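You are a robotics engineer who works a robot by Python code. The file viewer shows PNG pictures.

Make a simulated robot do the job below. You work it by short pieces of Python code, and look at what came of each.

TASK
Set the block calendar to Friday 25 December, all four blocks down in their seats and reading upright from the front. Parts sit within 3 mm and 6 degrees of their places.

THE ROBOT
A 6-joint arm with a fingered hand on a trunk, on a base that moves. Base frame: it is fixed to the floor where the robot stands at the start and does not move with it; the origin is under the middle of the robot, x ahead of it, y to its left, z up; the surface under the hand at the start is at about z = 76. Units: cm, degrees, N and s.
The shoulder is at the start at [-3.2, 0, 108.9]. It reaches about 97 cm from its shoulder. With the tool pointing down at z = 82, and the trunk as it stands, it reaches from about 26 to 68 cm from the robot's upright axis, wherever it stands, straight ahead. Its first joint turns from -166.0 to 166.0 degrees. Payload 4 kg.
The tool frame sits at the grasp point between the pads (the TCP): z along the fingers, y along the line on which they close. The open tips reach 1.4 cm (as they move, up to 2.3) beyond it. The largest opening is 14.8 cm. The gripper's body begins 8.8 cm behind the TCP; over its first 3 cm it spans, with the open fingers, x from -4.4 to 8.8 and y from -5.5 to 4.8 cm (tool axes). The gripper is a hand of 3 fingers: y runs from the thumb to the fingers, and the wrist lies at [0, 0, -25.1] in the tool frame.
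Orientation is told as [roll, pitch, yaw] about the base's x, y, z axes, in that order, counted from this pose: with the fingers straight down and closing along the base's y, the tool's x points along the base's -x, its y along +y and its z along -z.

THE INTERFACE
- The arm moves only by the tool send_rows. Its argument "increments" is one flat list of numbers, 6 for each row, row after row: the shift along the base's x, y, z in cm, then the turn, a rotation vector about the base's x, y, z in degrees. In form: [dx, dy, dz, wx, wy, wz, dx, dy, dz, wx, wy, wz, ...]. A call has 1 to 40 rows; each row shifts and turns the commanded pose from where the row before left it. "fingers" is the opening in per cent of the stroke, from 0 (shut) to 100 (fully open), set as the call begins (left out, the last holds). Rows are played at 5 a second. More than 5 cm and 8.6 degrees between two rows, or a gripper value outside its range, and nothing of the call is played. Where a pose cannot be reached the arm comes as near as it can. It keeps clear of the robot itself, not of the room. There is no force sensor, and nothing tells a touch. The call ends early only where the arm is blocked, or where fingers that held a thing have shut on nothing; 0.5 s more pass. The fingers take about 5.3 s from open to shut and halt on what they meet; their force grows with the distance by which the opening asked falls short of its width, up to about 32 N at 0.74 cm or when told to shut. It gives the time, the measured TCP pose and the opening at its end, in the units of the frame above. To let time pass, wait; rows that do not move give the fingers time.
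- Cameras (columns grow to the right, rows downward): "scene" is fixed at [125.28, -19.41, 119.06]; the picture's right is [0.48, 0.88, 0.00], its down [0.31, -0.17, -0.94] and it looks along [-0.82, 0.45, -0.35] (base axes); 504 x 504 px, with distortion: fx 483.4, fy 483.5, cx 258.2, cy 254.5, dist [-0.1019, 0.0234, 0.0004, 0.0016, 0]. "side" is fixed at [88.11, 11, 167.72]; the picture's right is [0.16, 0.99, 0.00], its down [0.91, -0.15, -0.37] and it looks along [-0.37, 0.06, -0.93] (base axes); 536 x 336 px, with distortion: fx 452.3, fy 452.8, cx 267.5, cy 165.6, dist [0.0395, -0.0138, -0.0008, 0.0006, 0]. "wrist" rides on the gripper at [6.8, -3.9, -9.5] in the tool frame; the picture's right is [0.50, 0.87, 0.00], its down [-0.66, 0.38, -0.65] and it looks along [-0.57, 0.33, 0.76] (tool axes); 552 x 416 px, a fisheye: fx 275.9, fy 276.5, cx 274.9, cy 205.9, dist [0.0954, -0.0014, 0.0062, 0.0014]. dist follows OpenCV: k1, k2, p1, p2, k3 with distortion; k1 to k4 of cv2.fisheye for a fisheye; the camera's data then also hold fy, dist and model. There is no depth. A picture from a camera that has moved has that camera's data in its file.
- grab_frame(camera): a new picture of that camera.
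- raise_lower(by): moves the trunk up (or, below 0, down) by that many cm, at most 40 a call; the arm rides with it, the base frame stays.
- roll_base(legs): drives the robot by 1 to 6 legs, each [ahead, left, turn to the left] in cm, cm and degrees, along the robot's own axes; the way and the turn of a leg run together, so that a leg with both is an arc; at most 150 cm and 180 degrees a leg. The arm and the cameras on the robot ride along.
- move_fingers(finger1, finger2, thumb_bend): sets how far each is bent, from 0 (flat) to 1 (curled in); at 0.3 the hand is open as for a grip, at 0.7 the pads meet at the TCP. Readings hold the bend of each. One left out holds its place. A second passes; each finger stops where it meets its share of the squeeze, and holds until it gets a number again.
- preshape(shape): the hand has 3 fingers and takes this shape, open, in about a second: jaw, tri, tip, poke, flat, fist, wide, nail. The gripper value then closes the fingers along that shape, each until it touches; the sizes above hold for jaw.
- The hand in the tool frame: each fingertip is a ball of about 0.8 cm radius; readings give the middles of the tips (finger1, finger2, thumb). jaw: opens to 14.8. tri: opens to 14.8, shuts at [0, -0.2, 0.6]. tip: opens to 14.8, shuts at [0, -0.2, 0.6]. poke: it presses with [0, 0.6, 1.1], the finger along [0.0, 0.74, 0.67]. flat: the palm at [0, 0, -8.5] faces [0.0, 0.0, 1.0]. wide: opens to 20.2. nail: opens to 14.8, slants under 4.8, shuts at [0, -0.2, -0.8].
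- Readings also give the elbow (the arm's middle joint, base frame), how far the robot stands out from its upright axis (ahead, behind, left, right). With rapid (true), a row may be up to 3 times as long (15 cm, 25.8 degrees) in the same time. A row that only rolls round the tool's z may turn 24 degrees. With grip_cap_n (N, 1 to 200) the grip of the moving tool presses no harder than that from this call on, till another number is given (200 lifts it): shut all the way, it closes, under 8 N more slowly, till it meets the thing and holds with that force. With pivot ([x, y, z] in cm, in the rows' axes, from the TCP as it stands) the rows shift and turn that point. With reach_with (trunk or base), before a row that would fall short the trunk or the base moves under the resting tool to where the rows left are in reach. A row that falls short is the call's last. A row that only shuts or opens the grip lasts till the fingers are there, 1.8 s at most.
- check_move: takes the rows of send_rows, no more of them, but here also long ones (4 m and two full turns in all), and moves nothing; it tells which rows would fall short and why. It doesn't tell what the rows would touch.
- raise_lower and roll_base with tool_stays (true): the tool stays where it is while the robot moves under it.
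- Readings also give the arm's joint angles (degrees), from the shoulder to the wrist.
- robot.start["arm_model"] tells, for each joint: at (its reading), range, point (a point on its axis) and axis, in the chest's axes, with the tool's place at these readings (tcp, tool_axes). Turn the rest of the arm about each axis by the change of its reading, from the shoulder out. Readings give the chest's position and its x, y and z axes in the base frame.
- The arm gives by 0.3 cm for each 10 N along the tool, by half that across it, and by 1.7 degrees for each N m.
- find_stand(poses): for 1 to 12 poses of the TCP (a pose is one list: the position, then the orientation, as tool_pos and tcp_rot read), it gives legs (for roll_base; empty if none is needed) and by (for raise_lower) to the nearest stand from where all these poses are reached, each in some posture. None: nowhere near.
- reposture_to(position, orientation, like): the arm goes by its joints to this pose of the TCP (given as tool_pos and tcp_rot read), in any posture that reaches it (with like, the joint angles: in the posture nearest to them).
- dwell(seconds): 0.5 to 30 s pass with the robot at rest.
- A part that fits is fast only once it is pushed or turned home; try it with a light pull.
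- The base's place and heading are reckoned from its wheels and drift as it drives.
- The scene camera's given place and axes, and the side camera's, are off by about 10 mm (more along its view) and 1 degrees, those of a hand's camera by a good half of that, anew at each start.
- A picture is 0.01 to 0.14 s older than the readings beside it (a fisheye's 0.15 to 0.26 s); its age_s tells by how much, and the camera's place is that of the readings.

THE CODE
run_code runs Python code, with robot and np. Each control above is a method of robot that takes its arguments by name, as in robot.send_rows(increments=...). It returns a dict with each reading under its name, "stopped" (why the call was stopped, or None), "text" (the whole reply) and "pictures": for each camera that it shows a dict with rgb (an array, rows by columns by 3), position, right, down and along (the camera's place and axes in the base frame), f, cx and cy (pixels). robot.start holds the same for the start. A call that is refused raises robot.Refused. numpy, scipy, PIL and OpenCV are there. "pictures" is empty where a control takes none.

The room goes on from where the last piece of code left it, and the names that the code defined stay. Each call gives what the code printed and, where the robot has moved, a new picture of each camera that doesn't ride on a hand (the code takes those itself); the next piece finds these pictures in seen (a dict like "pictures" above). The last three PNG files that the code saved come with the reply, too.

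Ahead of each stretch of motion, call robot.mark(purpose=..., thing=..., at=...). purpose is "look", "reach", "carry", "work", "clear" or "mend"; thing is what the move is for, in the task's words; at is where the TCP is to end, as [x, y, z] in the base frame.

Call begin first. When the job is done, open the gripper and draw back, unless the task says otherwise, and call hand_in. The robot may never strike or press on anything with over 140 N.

Request:
begin()

```text
The code runs in /workdir/runs/start0.
t: 0.0
tool_pos: [42.01, -2.08, 110.63]
tcp_rot: [0.0, 0.1, 0.0]
finger_gap: 14.77
shape: jaw
bend: [0.3, 0.3, 0.3]
fingertips: [[7.11, 4.12, 0.54], [-7.13, 4.13, 0.51], [0.01, -8.17, 0.59]]
joint angles: [2.9, 3.1, 0.0, 99.0, 0.5, 68.8, -93.1]
elbow: [8.54, -0.27, 144.89]
trunk travel left (down, up): [-24.1, 7.6]
robot x, y, heading: [-0.21, 0.41, -0.2]
stands out: [50.2, 29.7, 34.4, 26.0]
chest position: [-6.23, -0.02, 109.4]
chest axes: [[0.9871, 0.0, -0.1599], [0.0, 1.0, 0.0], [0.1599, 0.0, 0.9871]]
at 0 s; pictures: scene, side
```

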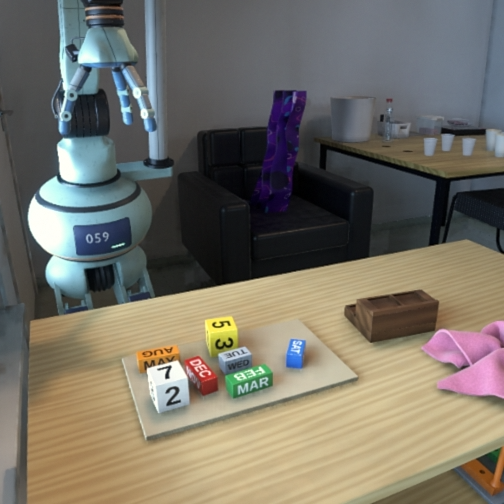

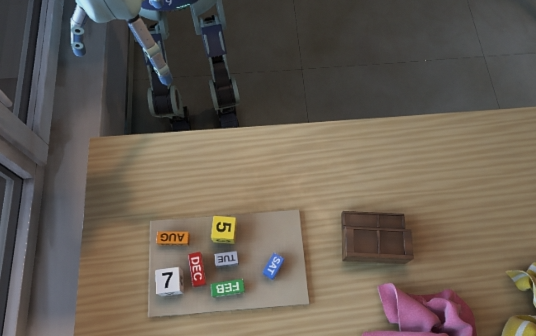

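```python
from PIL import Image
import cv2, json
print(robot.start.keys())
P=robot.start['pictures']
for k,v in P.items():
    print(k,{a:(b if a!='rgb' else b.shape) for a,b in v.items()})
print(robot.start['arm_model'])
def crop(img,box,s,name):
    im=Image.fromarray(img).crop(box)
    im=im.resize((im.width*s,im.height*s),Image.LANCZOS); im.save(name)
crop(P['scene']['rgb'],(110,270,460,450),4,'a.png')
crop(P['side']['rgb'],(130,190,430,330),5,'b.png')
w=robot.grab_frame(camera='wrist')
print(w.keys())
W=w['pictures']['wrist']
print({a:(b if a!='rgb' else b.shape) for a,b in W.items()})
crop(W['rgb'],(0,0,552,416),2,'c.png')
```

```text
dict_keys(['stopped', 'text', 't', 'tool_pos', 'tcp_rot', 'finger_gap', 'shape', 'bend', 'fingertips', 'joint angles', 'elbow', 'trunk travel left (down, up)', 'robot x, y, heading', 'stands out', 'chest position', 'chest axes', 'pictures', 'arm_model'])
scene {'position': array([125.28, -19.41, 119.06]), 'right': array([0.4789, 0.8779, 0.    ]), 'down': array([ 0.3086, -0.1683, -0.9362]), 'along': array([-0.8219,  0.4483, -0.3515]), 'f': 483.4, 'cx': 258.2, 'cy': 254.5, 'fy': 483.5, 'dist': array([-0.1019,  0.0234,  0.0004,  0.0016,  0.    ]), 'model': 'radial', 'age_s': 0.034, 'rgb': (504, 504, 3)}
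wrist {'position': array([ 35.13,  -6.07, 120.15]), 'right': array([-0.4985,  0.8669,  0.0018]), 'down': array([0.6559, 0.3757, 0.6548]), 'along': array([ 0.5669,  0.3276, -0.7558]), 'f': 275.9, 'cx': 274.9, 'cy': 205.9, 'fy': 276.5, 'dist': array([ 0.0954, -0.0014,  0.0062,  0.0014]), 'model': 'fisheye', 'age_s': 0.25, 'rgb': (416, 552, 3)}
side {'position': array([ 88.11,  11.  , 167.72]), 'right': array([0.1625, 0.9867, 0.    ]), 'down': array([ 0.9148, -0.1506, -0.3749]), 'along': array([-0.3699,  0.0609, -0.9271]), 'f': 452.3, 'cx': 267.5, 'cy': 165.6, 'fy': 452.8, 'dist': array([ 0.0395, -0.0138, -0.0008,  0.0006,  0.    ]), 'model': 'radial', 'age_s': 0.034, 'rgb': (336, 536, 3)}
{'at': [2.95, 3.08, 0.0, 98.95, 0.51, 68.77, -93.09], 'range': [[-164.0, 164.0], [-84.0, 118.0], [0.0, 0.0], [2.0, 147.0], [-164.0, 164.0], [-115.0, 115.0], [-172.0, 172.0]], 'point': [[3.0, 0.0, -16.75], [3.0, 0.0, 0.0], [3.6, -0.03, 11.22], [8.8, -0.3, 37.18], [20.39, -0.9, 38.59], [43.35, -2.08, 33.7], [44.47, -2.08, 26.79]], 'axis': [[0.0, 0.0, -1.0], [0.0514, 0.9987, 0.0], [0.0, 0.0, 0.0], [0.0514, 0.9987, 0.0], [0.9767, -0.0503, -0.2085], [0.0532, 0.9985, 0.0087], [0.1601, 0.0, -0.9871]], 'slides': [False, False, False, False, False, False, False], 'tcp': [47.36, -2.08, 8.95], 'tool_axes': [[-0.9871, 0.0, -0.1601], [0.0, 1.0, 0.0], [0.1601, 0.0, -0.9871]]}
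dict_keys(['stopped', 'text', 'taken', 'pictures'])
{'position': array([ 35.13,  -6.07, 120.15]), 'right': array([-0.4985,  0.8669,  0.0018]), 'down': array([0.6559, 0.3757, 0.6548]), 'along': array([ 0.5669,  0.3276, -0.7558]), 'f': 275.9, 'cx': 274.9, 'cy': 205.9, 'fy': 276.5, 'dist': array([ 0.0954, -0.0014,  0.0062,  0.0014]), 'model': 'fisheye', 'age_s': 0.25, 'rgb': (416, 552, 3)}
at 0 s; pictures: a.png, b.png, c.png
```

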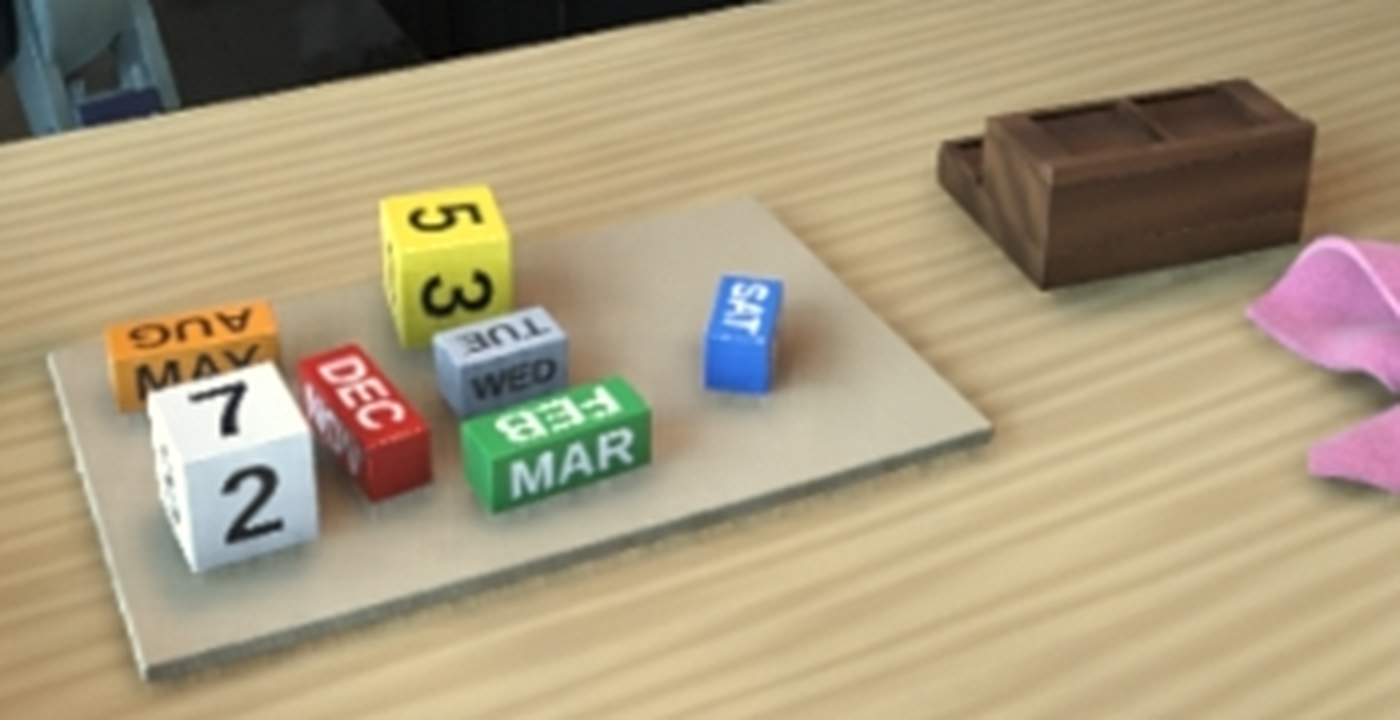

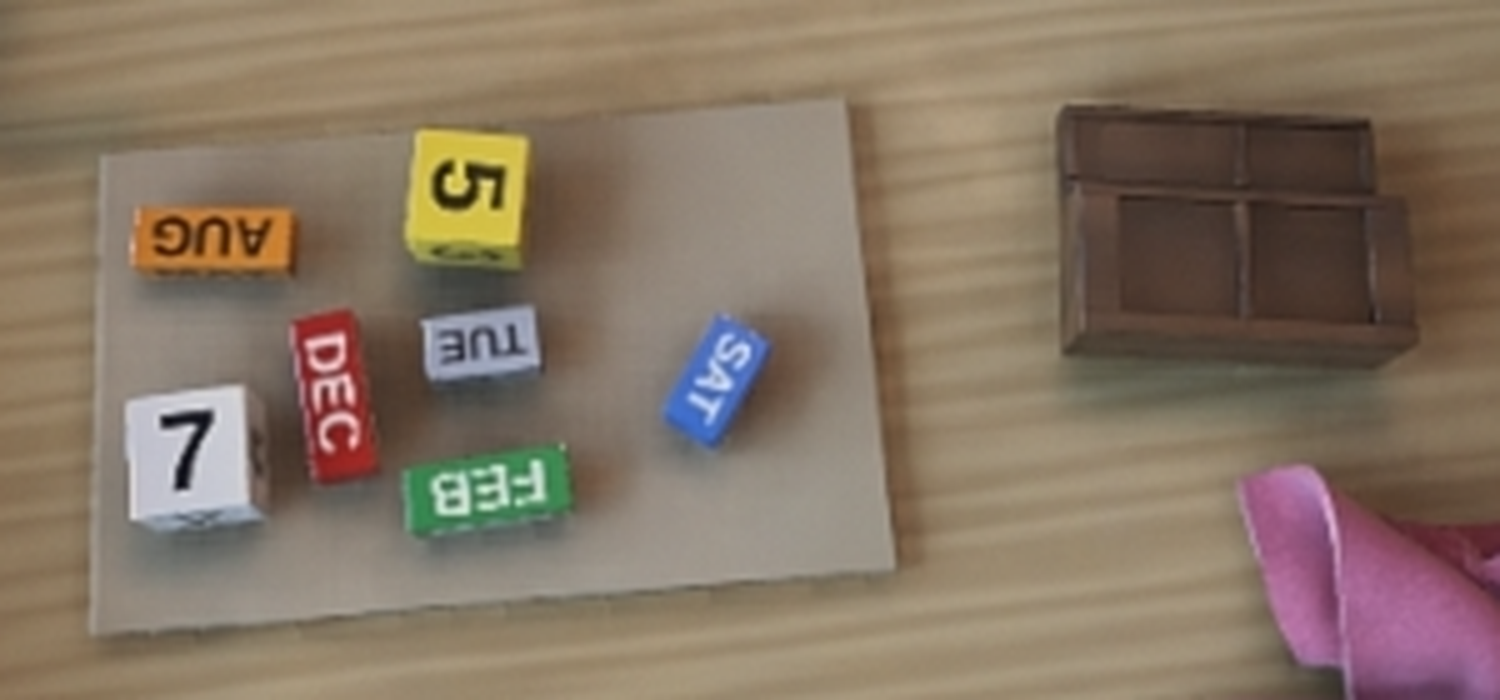

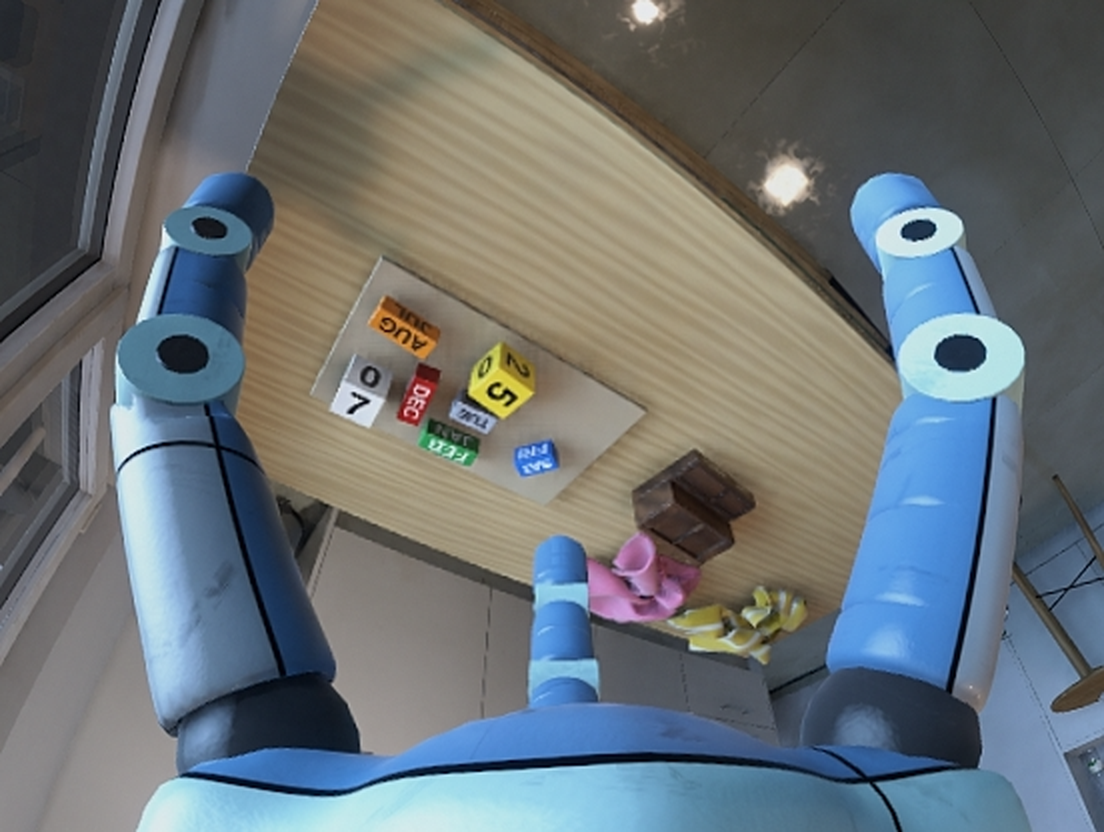

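```python
from scipy.spatial.transform import Rotation as Ro
from scipy.optimize import least_squares
from PIL import ImageDraw
S0=P['scene']; D0=P['side']; W0=W
def zoom(img,box,s,name=None,grid=10,gamma=1.0,rot=False):
    a=(255*(img/255.)**gamma).astype(np.uint8)
    im=Image.fromarray(a).crop(box); im=im.resize((im.width*s,im.height*s),Image.BICUBIC)
    if rot: im=im.rotate(180)
    elif grid:
        d=ImageDraw.Draw(im)
        for x in range((box[0]//grid+1)*grid,box[2],grid):
            X=(x-box[0]+.5)*s; d.line([(X,0),(X,8)],fill=(255,255,0)); d.text((X+2,8),str(x),fill=(255,255,0))
        for y in range((box[1]//grid+1)*grid,box[3],grid):
            Y=(y-box[1]+.5)*s; d.line([(0,Y),(8,Y)],fill=(255,255,0)); d.text((10,Y-5),str(y),fill=(255,255,0))
    if name: im.save(name)
    return im
zoom(W0['rgb'],(155,130,295,250),8,'a.png',rot=True)
zoom(W0['rgb'],(305,215,390,295),12,'b.png',gamma=0.6,rot=True)
zoom(S0['rgb'],(40,0,180,150),7,'c.png',gamma=0.8)
```

```text
at 0 s; pictures: a.png, b.png, c.png
```

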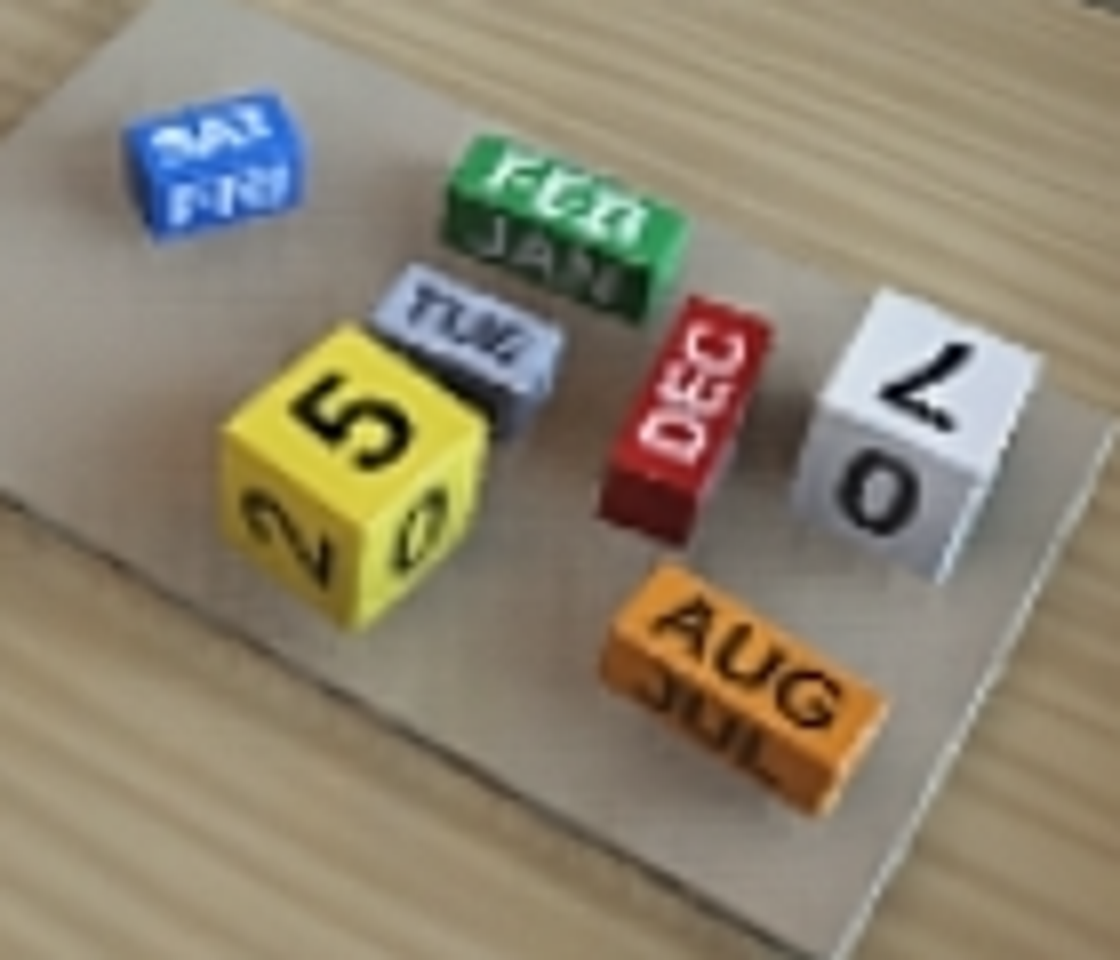

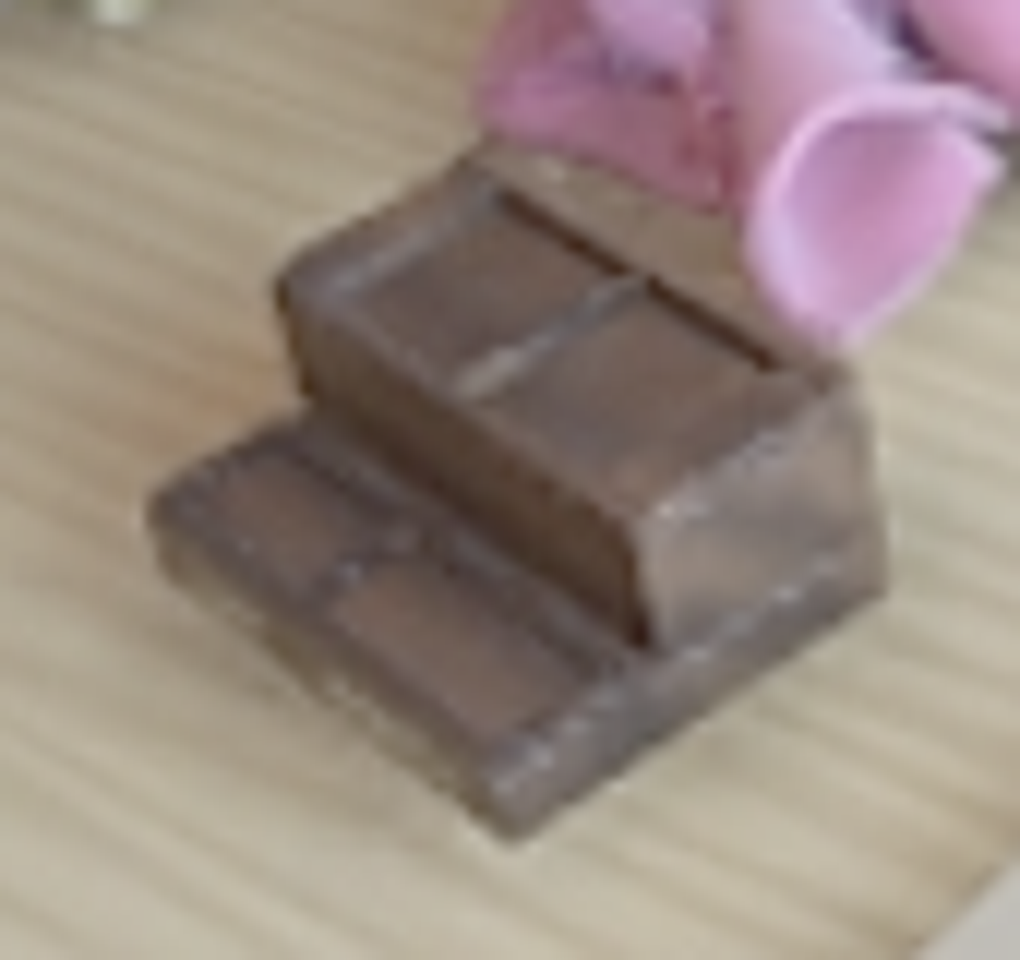

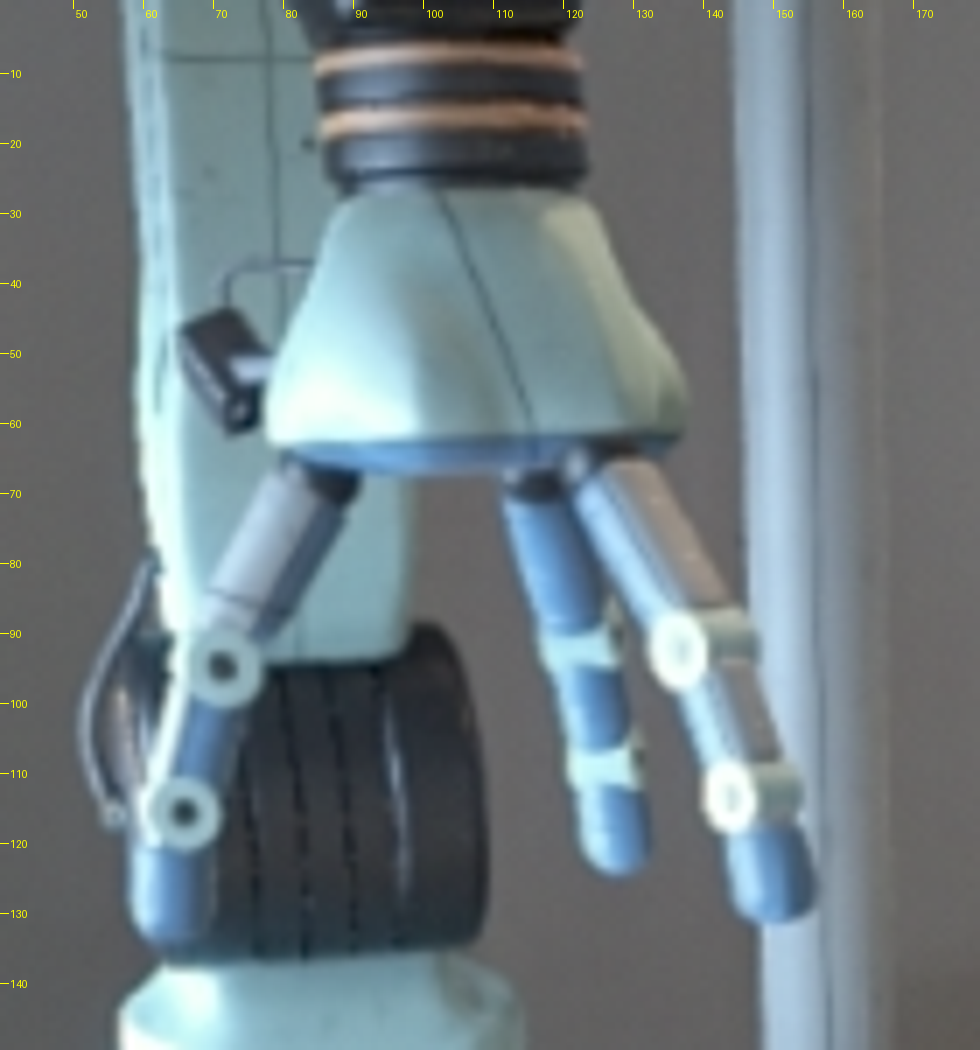

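```python
def avg(cam,n=6):
    fr=[robot.grab_frame(camera=cam)['pictures'][cam] for i in range(n)]
    o=dict(fr[-1]); o['rgb']=np.mean([f['rgb'].astype(float) for f in fr],0).round().astype(np.uint8)
    o['sd']=np.std([f['rgb'].astype(float) for f in fr],0).mean()
    return o
S0=avg('scene');D0=avg('side');W0=avg('wrist')
print(S0['sd'],D0['sd'],W0['sd'])
zoom(S0['rgb'],(115,305,315,445),7,'a.png')
zoom(D0['rgb'],(140,200,320,325),8,'b.png')
zoom(W0['rgb'],(150,120,330,260),8,'c.png')
```

```text
0.6695763190406905 0.6642791651782202 2.563139682135244
at 0 s; pictures: a.png, b.png, c.png
```

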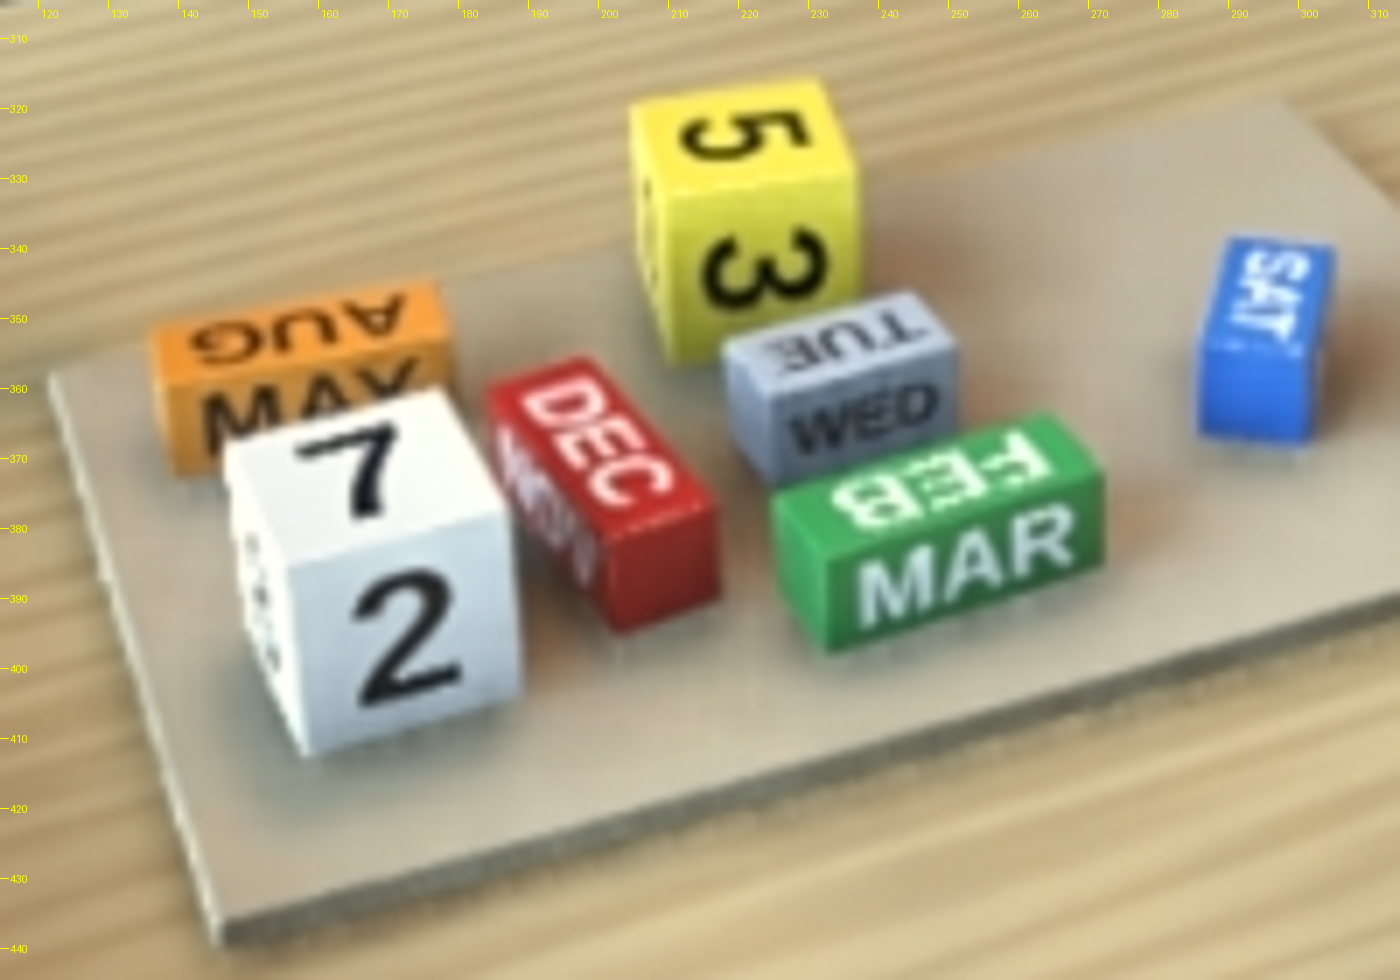

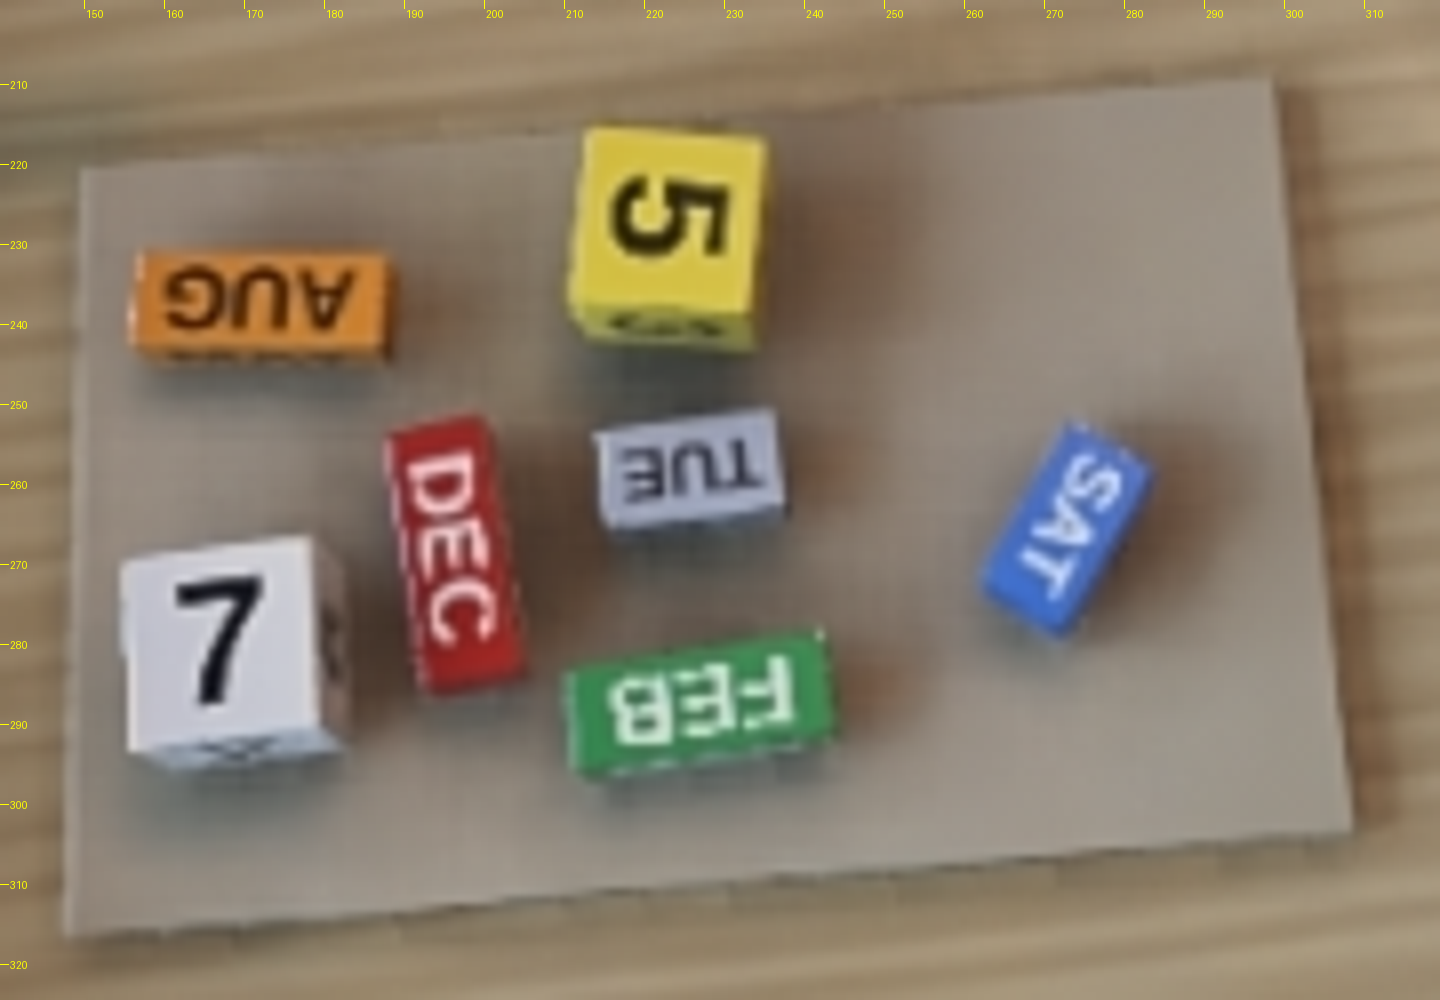

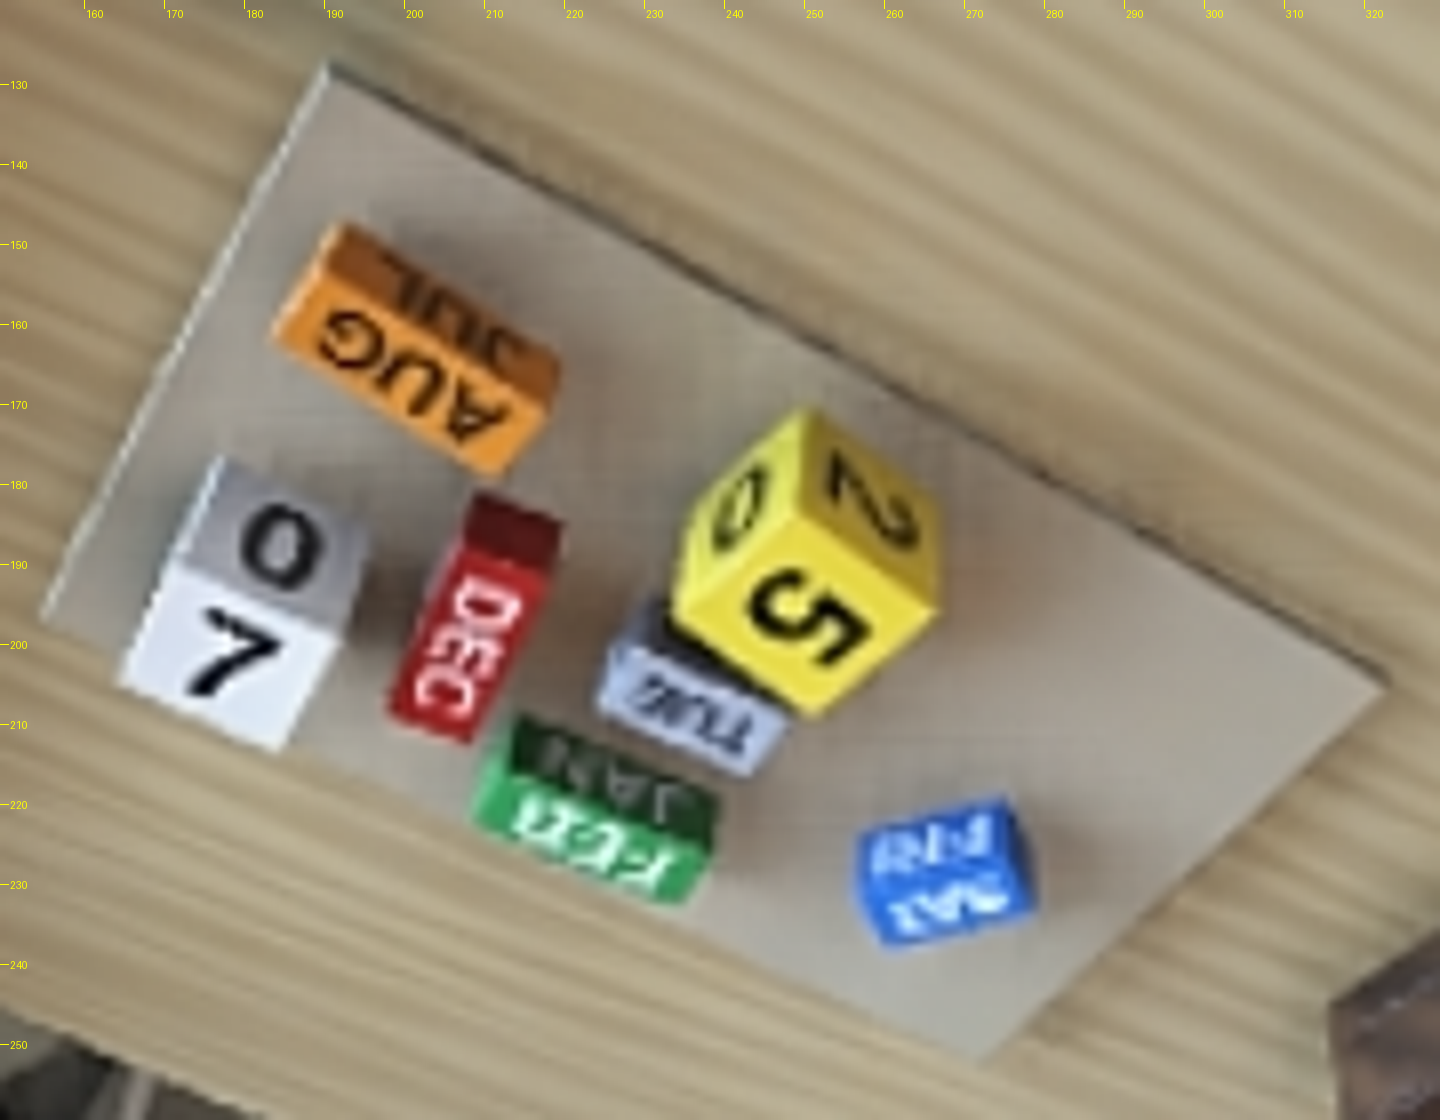

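```python
zoom(S0['rgb'],(335,280,450,390),10,'a.png',gamma=0.6)
zoom(D0['rgb'],(332,200,422,272),14,'b.png',gamma=0.6)
zoom(W0['rgb'],(305,215,390,295),12,'c.png',gamma=0.6)
```

```text
at 0 s; pictures: a.png, b.png, c.png
```

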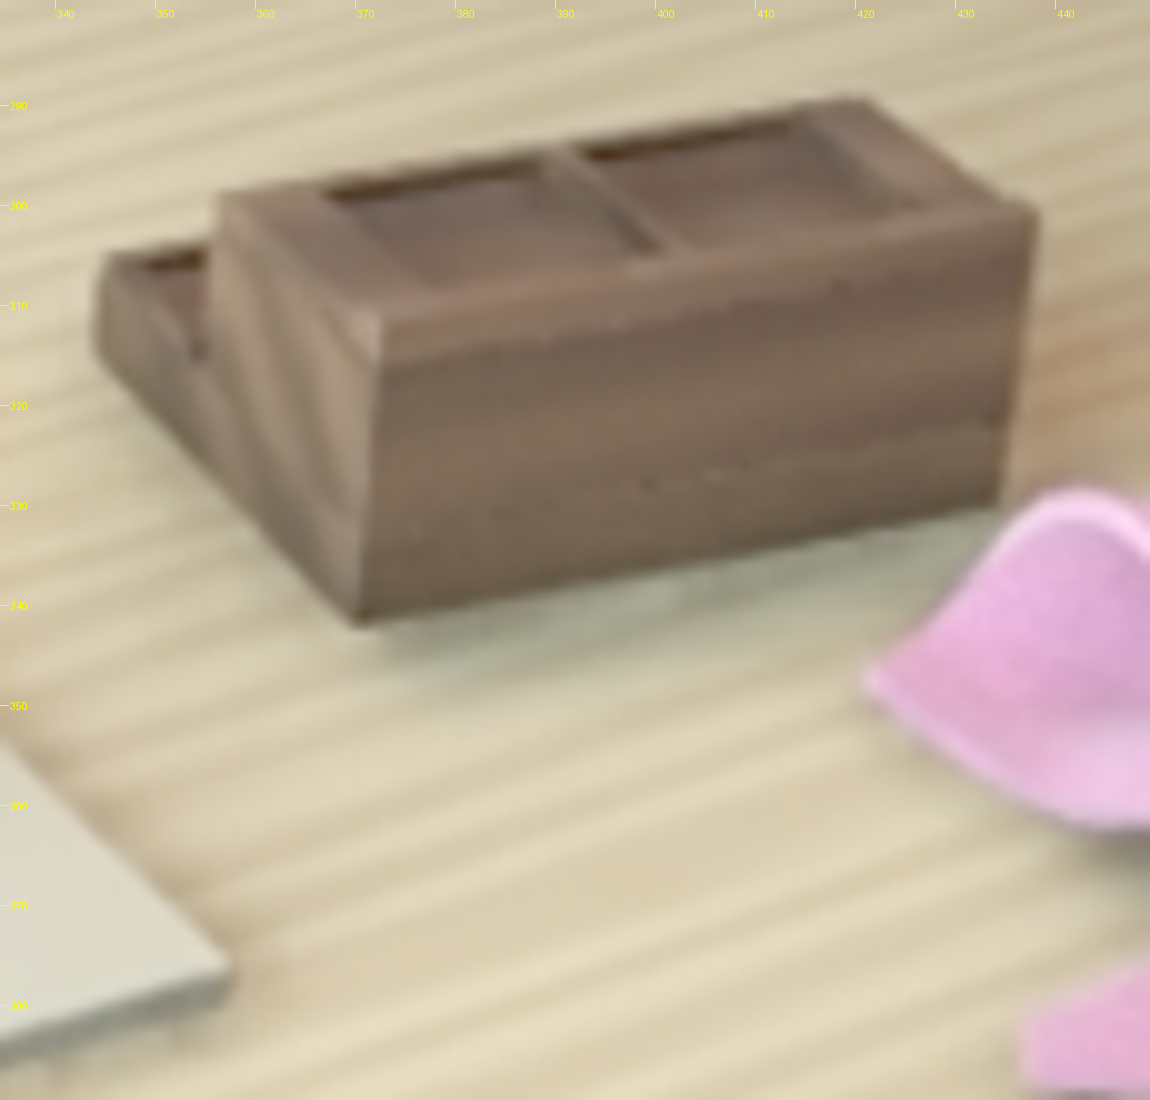

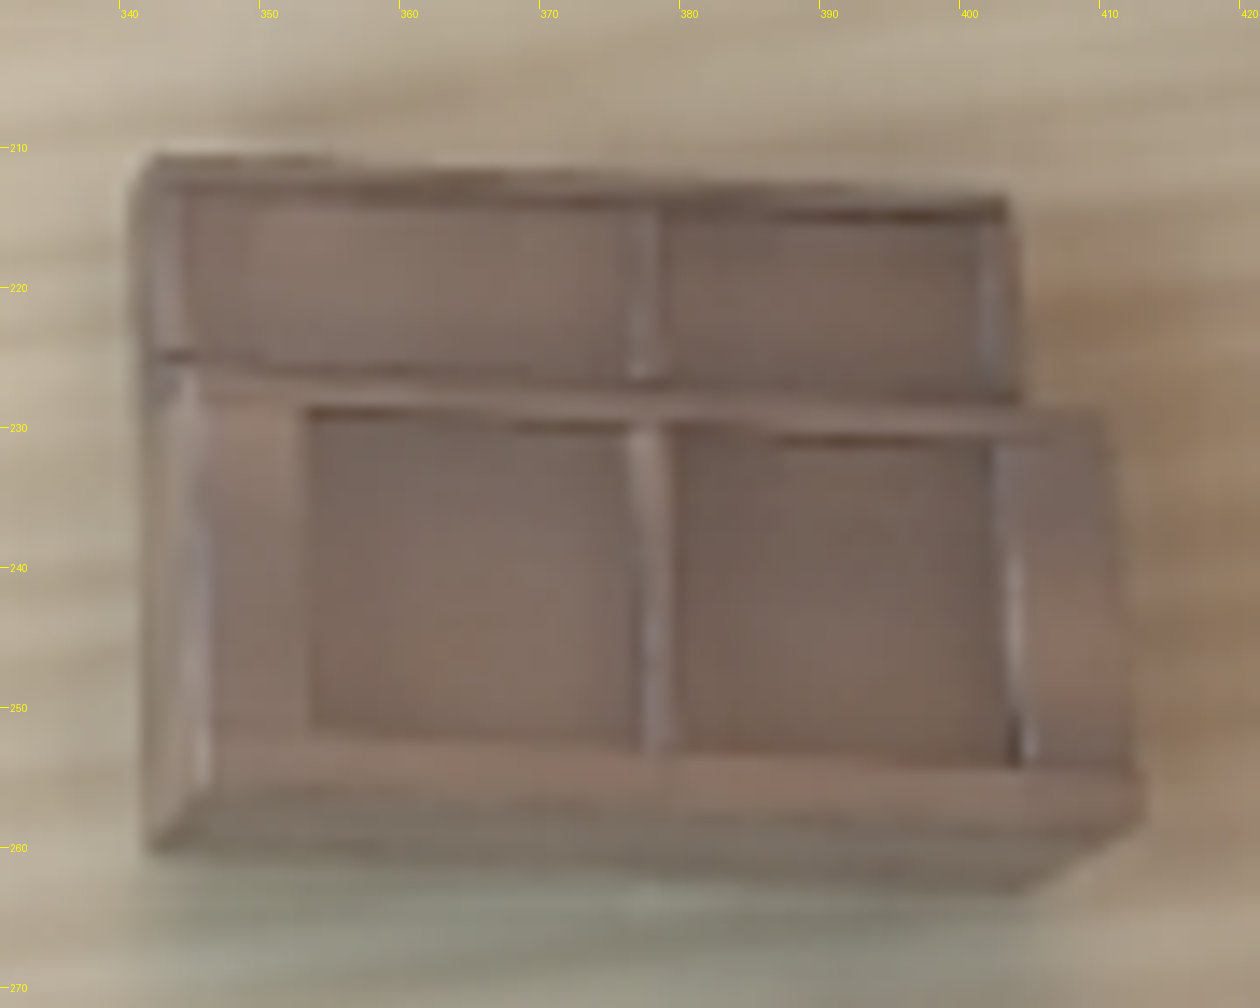

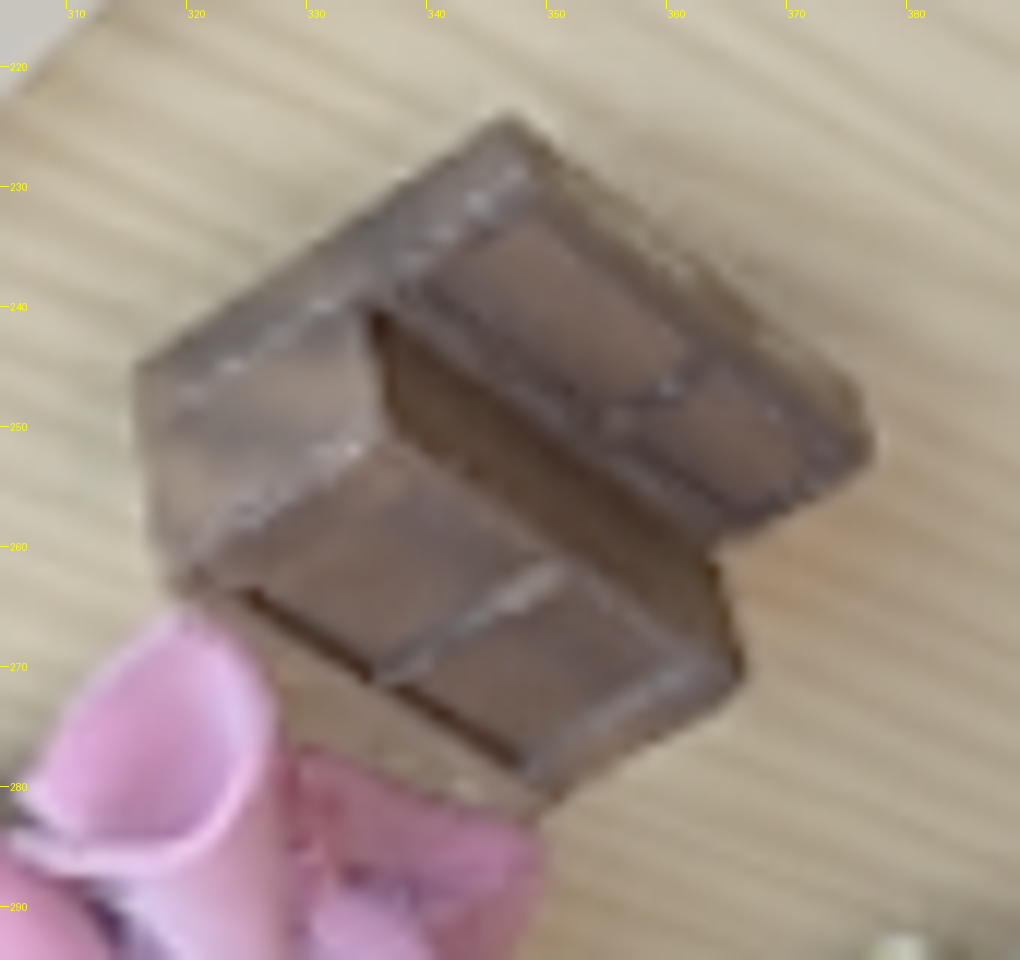

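```python
np.set_printoptions(precision=2,suppress=True,linewidth=160)
R0=np.diag([-1.,1,-1])
def Rtool(rpy): return Ro.from_euler('xyz',rpy,degrees=True).as_matrix()@R0
def rpy_of(R): return Ro.from_matrix(R@R0.T).as_euler('xyz',degrees=True)
def Rz(a): return Ro.from_euler('z',a,degrees=True).as_matrix()
def Rx(a): return Ro.from_euler('x',a,degrees=True).as_matrix()
def Ry(a): return Ro.from_euler('y',a,degrees=True).as_matrix()
def camRT(pic,d=np.zeros(6)):
    R=np.stack([pic['right'],pic['down'],pic['along']],1); u,s,vt=np.linalg.svd(R); R=u@vt
    return R@Ro.from_rotvec(np.radians(d[3:])).as_matrix(), pic['position']+R@d[:3]
def proj(pic,X,d=np.zeros(6)):
    R,t=camRT(pic,d); c=(np.atleast_2d(X)-t)@R; k=pic['dist']
    if pic['model']=='fisheye':
        r=np.hypot(c[:,0],c[:,1])+1e-12; th=np.arctan2(r,c[:,2]); td=th*(1+k[0]*th**2+k[1]*th**4+k[2]*th**6+k[3]*th**8)
        x=c[:,0]/r*td; y=c[:,1]/r*td
    else:
        a=c[:,0]/c[:,2]; b=c[:,1]/c[:,2]; r2=a*a+b*b; g=1+k[0]*r2+k[1]*r2**2+k[4]*r2**3
        x=a*g+2*k[2]*a*b+k[3]*(r2+2*a*a); y=b*g+k[2]*(r2+2*b*b)+2*k[3]*a*b
    return np.stack([pic['f']*x+pic['cx'],pic['fy']*y+pic['cy']],1)
views={'S0':(S0,'cs'),'D0':(D0,'cd'),'W0':(W0,'cw')}
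obs=[]
def add(view,org,s,obj,lst,sig=0.5):
    for key,(X,Y) in lst: obs.append((view,obj,key,np.array([org[0]+X/s-.5,org[1]+Y/s-.5]),sig))
def K(t): return tuple(1 if ch=='+' else -1 for ch in t)
def L(**kw): return list(kw.items())
def cl(txt):
    out=[]
    for it in txt.split(';'):
        k,x,y=it.split(); out.append((K(k) if k[0] in '+-' else k,(float(x),float(y))))
    return out
o,s=(115,305),7
add('S0',o,s,'white',cl('--+ 223 442;-++ 441 388;+++ 510 505;+-+ 289 562;+-- 309 757;++- 523 690'))
add('S0',o,s,'yellow',cl('--+ 629 103;-++ 820 77;+++ 859 170;+-+ 665 195;+-- 673 365'))
add('S0',o,s,'red',cl('--+ 484 381;-++ 586 355;+++ 715 500;+-+ 610 535;+-- 617 635;++- 721 597'))
add('S0',o,s,'orange',cl('--+ 149 328;-++ 435 279;+++ 452 328;+-+ 163 380;+-- 175 478'))
add('S0',o,s,'gray',cl('--+ 721 342;-++ 910 290;+++ 958 342;+-+ 768 395'))
add('S0',o,s,'green',cl('--+ 772 490;-++ 1050 410;+++ 1105 468;+-+ 826 553;+-- 830 655;++- 1104 565'))
add('S0',o,s,'blue',cl('--+ 1229 236;-++ 1336 244;+++ 1315 353;+-+ 1199 343;+-- 1198 437;++- 1311 446'))
add('S0',o,s,'board',cl('--+ 50 375;+-+ 218 925;-++ 1280 97;+-- 220 950'),0.8)
add('S0',(335,280),10,'board',cl('+++ 235 965'),0.8)
o,s=(140,200),8
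add('D0',o,s,'white',cl('--+ 120 561;-++ 311 536;+++ 321 725;+-+ 129 751;++- 349 748;+-- 168 771'))
add('D0',o,s,'yellow',cl('--+ 586 126;-++ 766 138;+++ 752 315;+-+ 567 301;++- 755 351;+-- 583 339'))
add('D0',o,s,'red',cl('--+ 385 431;-++ 485 414;+++ 522 668;+-+ 420 686'))
add('D0',o,s,'orange',cl('--+ 137 251;-++ 388 254;+++ 385 349;+-+ 130 347'))
add('D0',o,s,'gray',cl('--+ 594 431;-++ 775 409;+++ 785 505;+-+ 604 528'))
add('D0',o,s,'green',cl('--+ 564 671;-++ 826 630;+++ 836 735;+-+ 574 776'))
add('D0',o,s,'blue',cl('--+ 1072 417;-++ 1157 465;+++ 1064 628;+-+ 978 578'))
add('D0',o,s,'board',cl('--+ 80 168;-++ 1273 76;+++ 1355 829;+-+ 64 936'))
o,s=(150,120),8
add('W0',o,s,'white',cl('--- 220 455;-+- 372 522;--+ 172 563;-++ 340 636;+++ 279 752;+-+ 118 684'))
add('W0',o,s,'yellow',cl('--- 806 405;-+- 936 500;--+ 801 510;-++ 941 609;+++ 815 717;+-+ 669 620;+-- 686 515'))
add('W0',o,s,'red',cl('--- 476 489;-+- 565 520;--+ 461 545;-++ 553 577;+++ 470 745;+-+ 385 714'))
add('W0',o,s,'orange',cl('--- 340 219;--+ 315 268;+-+ 271 338;+++ 496 481;-++ 548 412;-+- 563 358'))
add('W0',o,s,'green',cl('+-+ 470 820;+++ 680 908;-++ 714 850;-+- 720 797;--- 514 711'))
add('W0',o,s,'gray',cl('+-+ 594 702;+++ 750 779'))
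add('W0',o,s,'blue',cl('+-- 857 835;--- 1005 795;-++ 1040 908;+++ 888 950;+-+ 855 895'))
add('W0',o,s,'board',cl('--+ 328 70;-++ 1387 688;+++ 980 1062;+-+ 40 615'))
add('S0',(335,280),10,'holder',cl('bbR 357 630;bbL 1000 505;btR 383 322;btL 1040 208;stR 218 195;stL 860 94;ftR 103 255;fbR 95 352'),0.7)
add('D0',(332,200),14,'holder',cl('bbR 145 857;bbL 1020 895;btL 1148 825;btR 205 785;stL 1106 410;stR 185 365;ftR 152 155;ftL 1010 195'),0.7)
add('W0',(305,215),12,'holder',cl('fbR 511 110;bbR 132 370;fbL 853 380;ftL 878 455;stL 748 685;stR 385 435;btR 170 590;btL 535 820'),0.8)
st0=robot.start
def toolRT(st): return Rtool(st['tcp_rot']),np.array(st['tool_pos'])
def tips(st):
    R,t=toolRT(st); return np.array(st['fingertips'])@R.T+t
T0=tips(st0)
add('S0',(40,0),7,'pt',[(tuple(T0[0]),(616,842)),(tuple(T0[1]),(772,882)),(tuple(T0[2]),(170,905))],0.8)
par=dict(cs=np.zeros(6),cd=np.zeros(6),cw=np.zeros(6),zt=np.array([76.]),zb=np.array([76.6]),dims=np.array([4.5,2.4,6.4,4.5]),
 white=np.array([73,-6,-3.]),yellow=np.array([64,6,-14.]),red=np.array([71,0,0.]),orange=np.array([64,-4,-8.]),gray=np.array([70,6,0.]),green=np.array([75,5,0.]),blue=np.array([72,15,-40.]),
 board=np.array([70,6,-4,20,30.]),holder=np.array([64,35,-12.]),hd=np.array([13,10,4.2,1.8,5,5.3]))
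def half(obj,p):
    c,b,Lm,Lw=p['dims']
    return np.array({'white':(c,c,c),'yellow':(c,c,c),'red':(Lm,b,b),'blue':(Lw,b,b),'orange':(b,Lm,b),'green':(b,Lm,b),'gray':(b,Lw,b)}[obj.rstrip('0123456789')])/2
def pt3(obj,key,p):
    if obj=='pt': return np.array(key)
    q=p[obj]; c,s=np.cos(np.radians(q[2])),np.sin(np.radians(q[2]))
    if obj=='board': l=np.array([key[0]*q[3]/2,key[1]*q[4]/2,p['zb'][0] if key[2]>0 else p['zt'][0]])
    elif obj=='holder':
        Wd,D,xs,h1,h2,h3=p['hd']; x,z={'bb':(D,0),'bt':(D,h3),'st':(xs,h2),'ft':(0,h1),'fb':(0,0)}[key[:2]]
        l=np.array([x,Wd/2*(1 if key[2]=='L' else -1),z+p['zt'][0]])
    else:
        h=half(obj,p); l=h*np.array(key)+[0,0,h[2]+p['zb'][0]]
    return np.array([q[0]+c*l[0]-s*l[1],q[1]+s*l[0]+c*l[1],l[2]])
def pack(p,ks): return np.concatenate([p[k] for k in ks])
def unpack(x,p,ks):
    q=dict(p); i=0
    for k in ks: q[k]=x[i:i+len(p[k])]; i+=len(p[k])
    return q
def prior(p):
    return np.concatenate([p['cs']/[.7,.7,1.2,.7,.7,.7],p['cd']/[.7,.7,1.2,.7,.7,.7],p['cw']/[.35,.35,.6,.4,.4,.4],(p['zt']-76)/0.6])
def res(p):
    r=[prior(p)]
    for v,(pic,ck) in views.items():
        oo=[o for o in obs if o[0]==v]
        if not oo: continue
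        X=np.array([pt3(o[1],o[2],p) for o in oo])
        r.append(((proj(pic,X,p[ck])-np.array([o[3] for o in oo]))/np.array([o[4] for o in oo])[:,None]).ravel())
    return np.concatenate(r)
ks=list(par)
sol=least_squares(lambda x:res(unpack(x,par,ks)),pack(par,ks),loss='soft_l1')
par=unpack(sol.x,par,ks)
for k in par: print(k,par[k])
print(np.sqrt(np.mean(sol.fun**2)))
print(proj(W0,T0,par['cw']),proj(W0,T0),proj(D0,T0,par['cd']))
im=Image.new('RGB',(1500,900))
im.paste(zoom(W0['rgb'],(50,75,150,225),6),(0,0)); im.paste(zoom(W0['rgb'],(415,75,515,225),6),(600,0)); im.paste(zoom(W0['rgb'],(255,255,305,365),6),(1200,0)); im.save('a.png')
zoom(D0['rgb'],(40,0,200,100),8,'b.png')
```

```text
cs [-0.14  0.74 -0.38 -0.78 -0.35  0.5 ]
cd [-0.47 -0.02  0.17  0.03  0.4   0.27]
cw [ 0.1   0.17 -0.49 -0.05  0.23 -0.16]
zt [76.1]
zb [76.83]
dims [4.34 2.34 6.14 4.43]
white [73.   -5.45 -2.04]
yellow [ 64.79   6.12 -13.54]
red [71.39 -0.16  2.2 ]
orange [64.56 -4.2  -9.63]
gray [70.47  5.71 -2.07]
green [75.95  5.24 -0.95]
blue [ 73.3   14.59 -39.45]
board [70.48  5.73 -5.26 18.81 30.76]
holder [ 65.96  36.68 -12.23]
hd [12.5   9.88  4.2   1.98  5.35  5.74]
0.5892663141244517
[[436.7  116.78]
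 [272.64 285.33]
 [108.97 116.19]] [[446.29 117.14]
 [275.46 290.07]
 [105.35 117.28]] [[156.3    4.06]
 [164.39  80.26]
 [ 78.44  51.68]]
at 0 s; pictures: a.png, b.png
```

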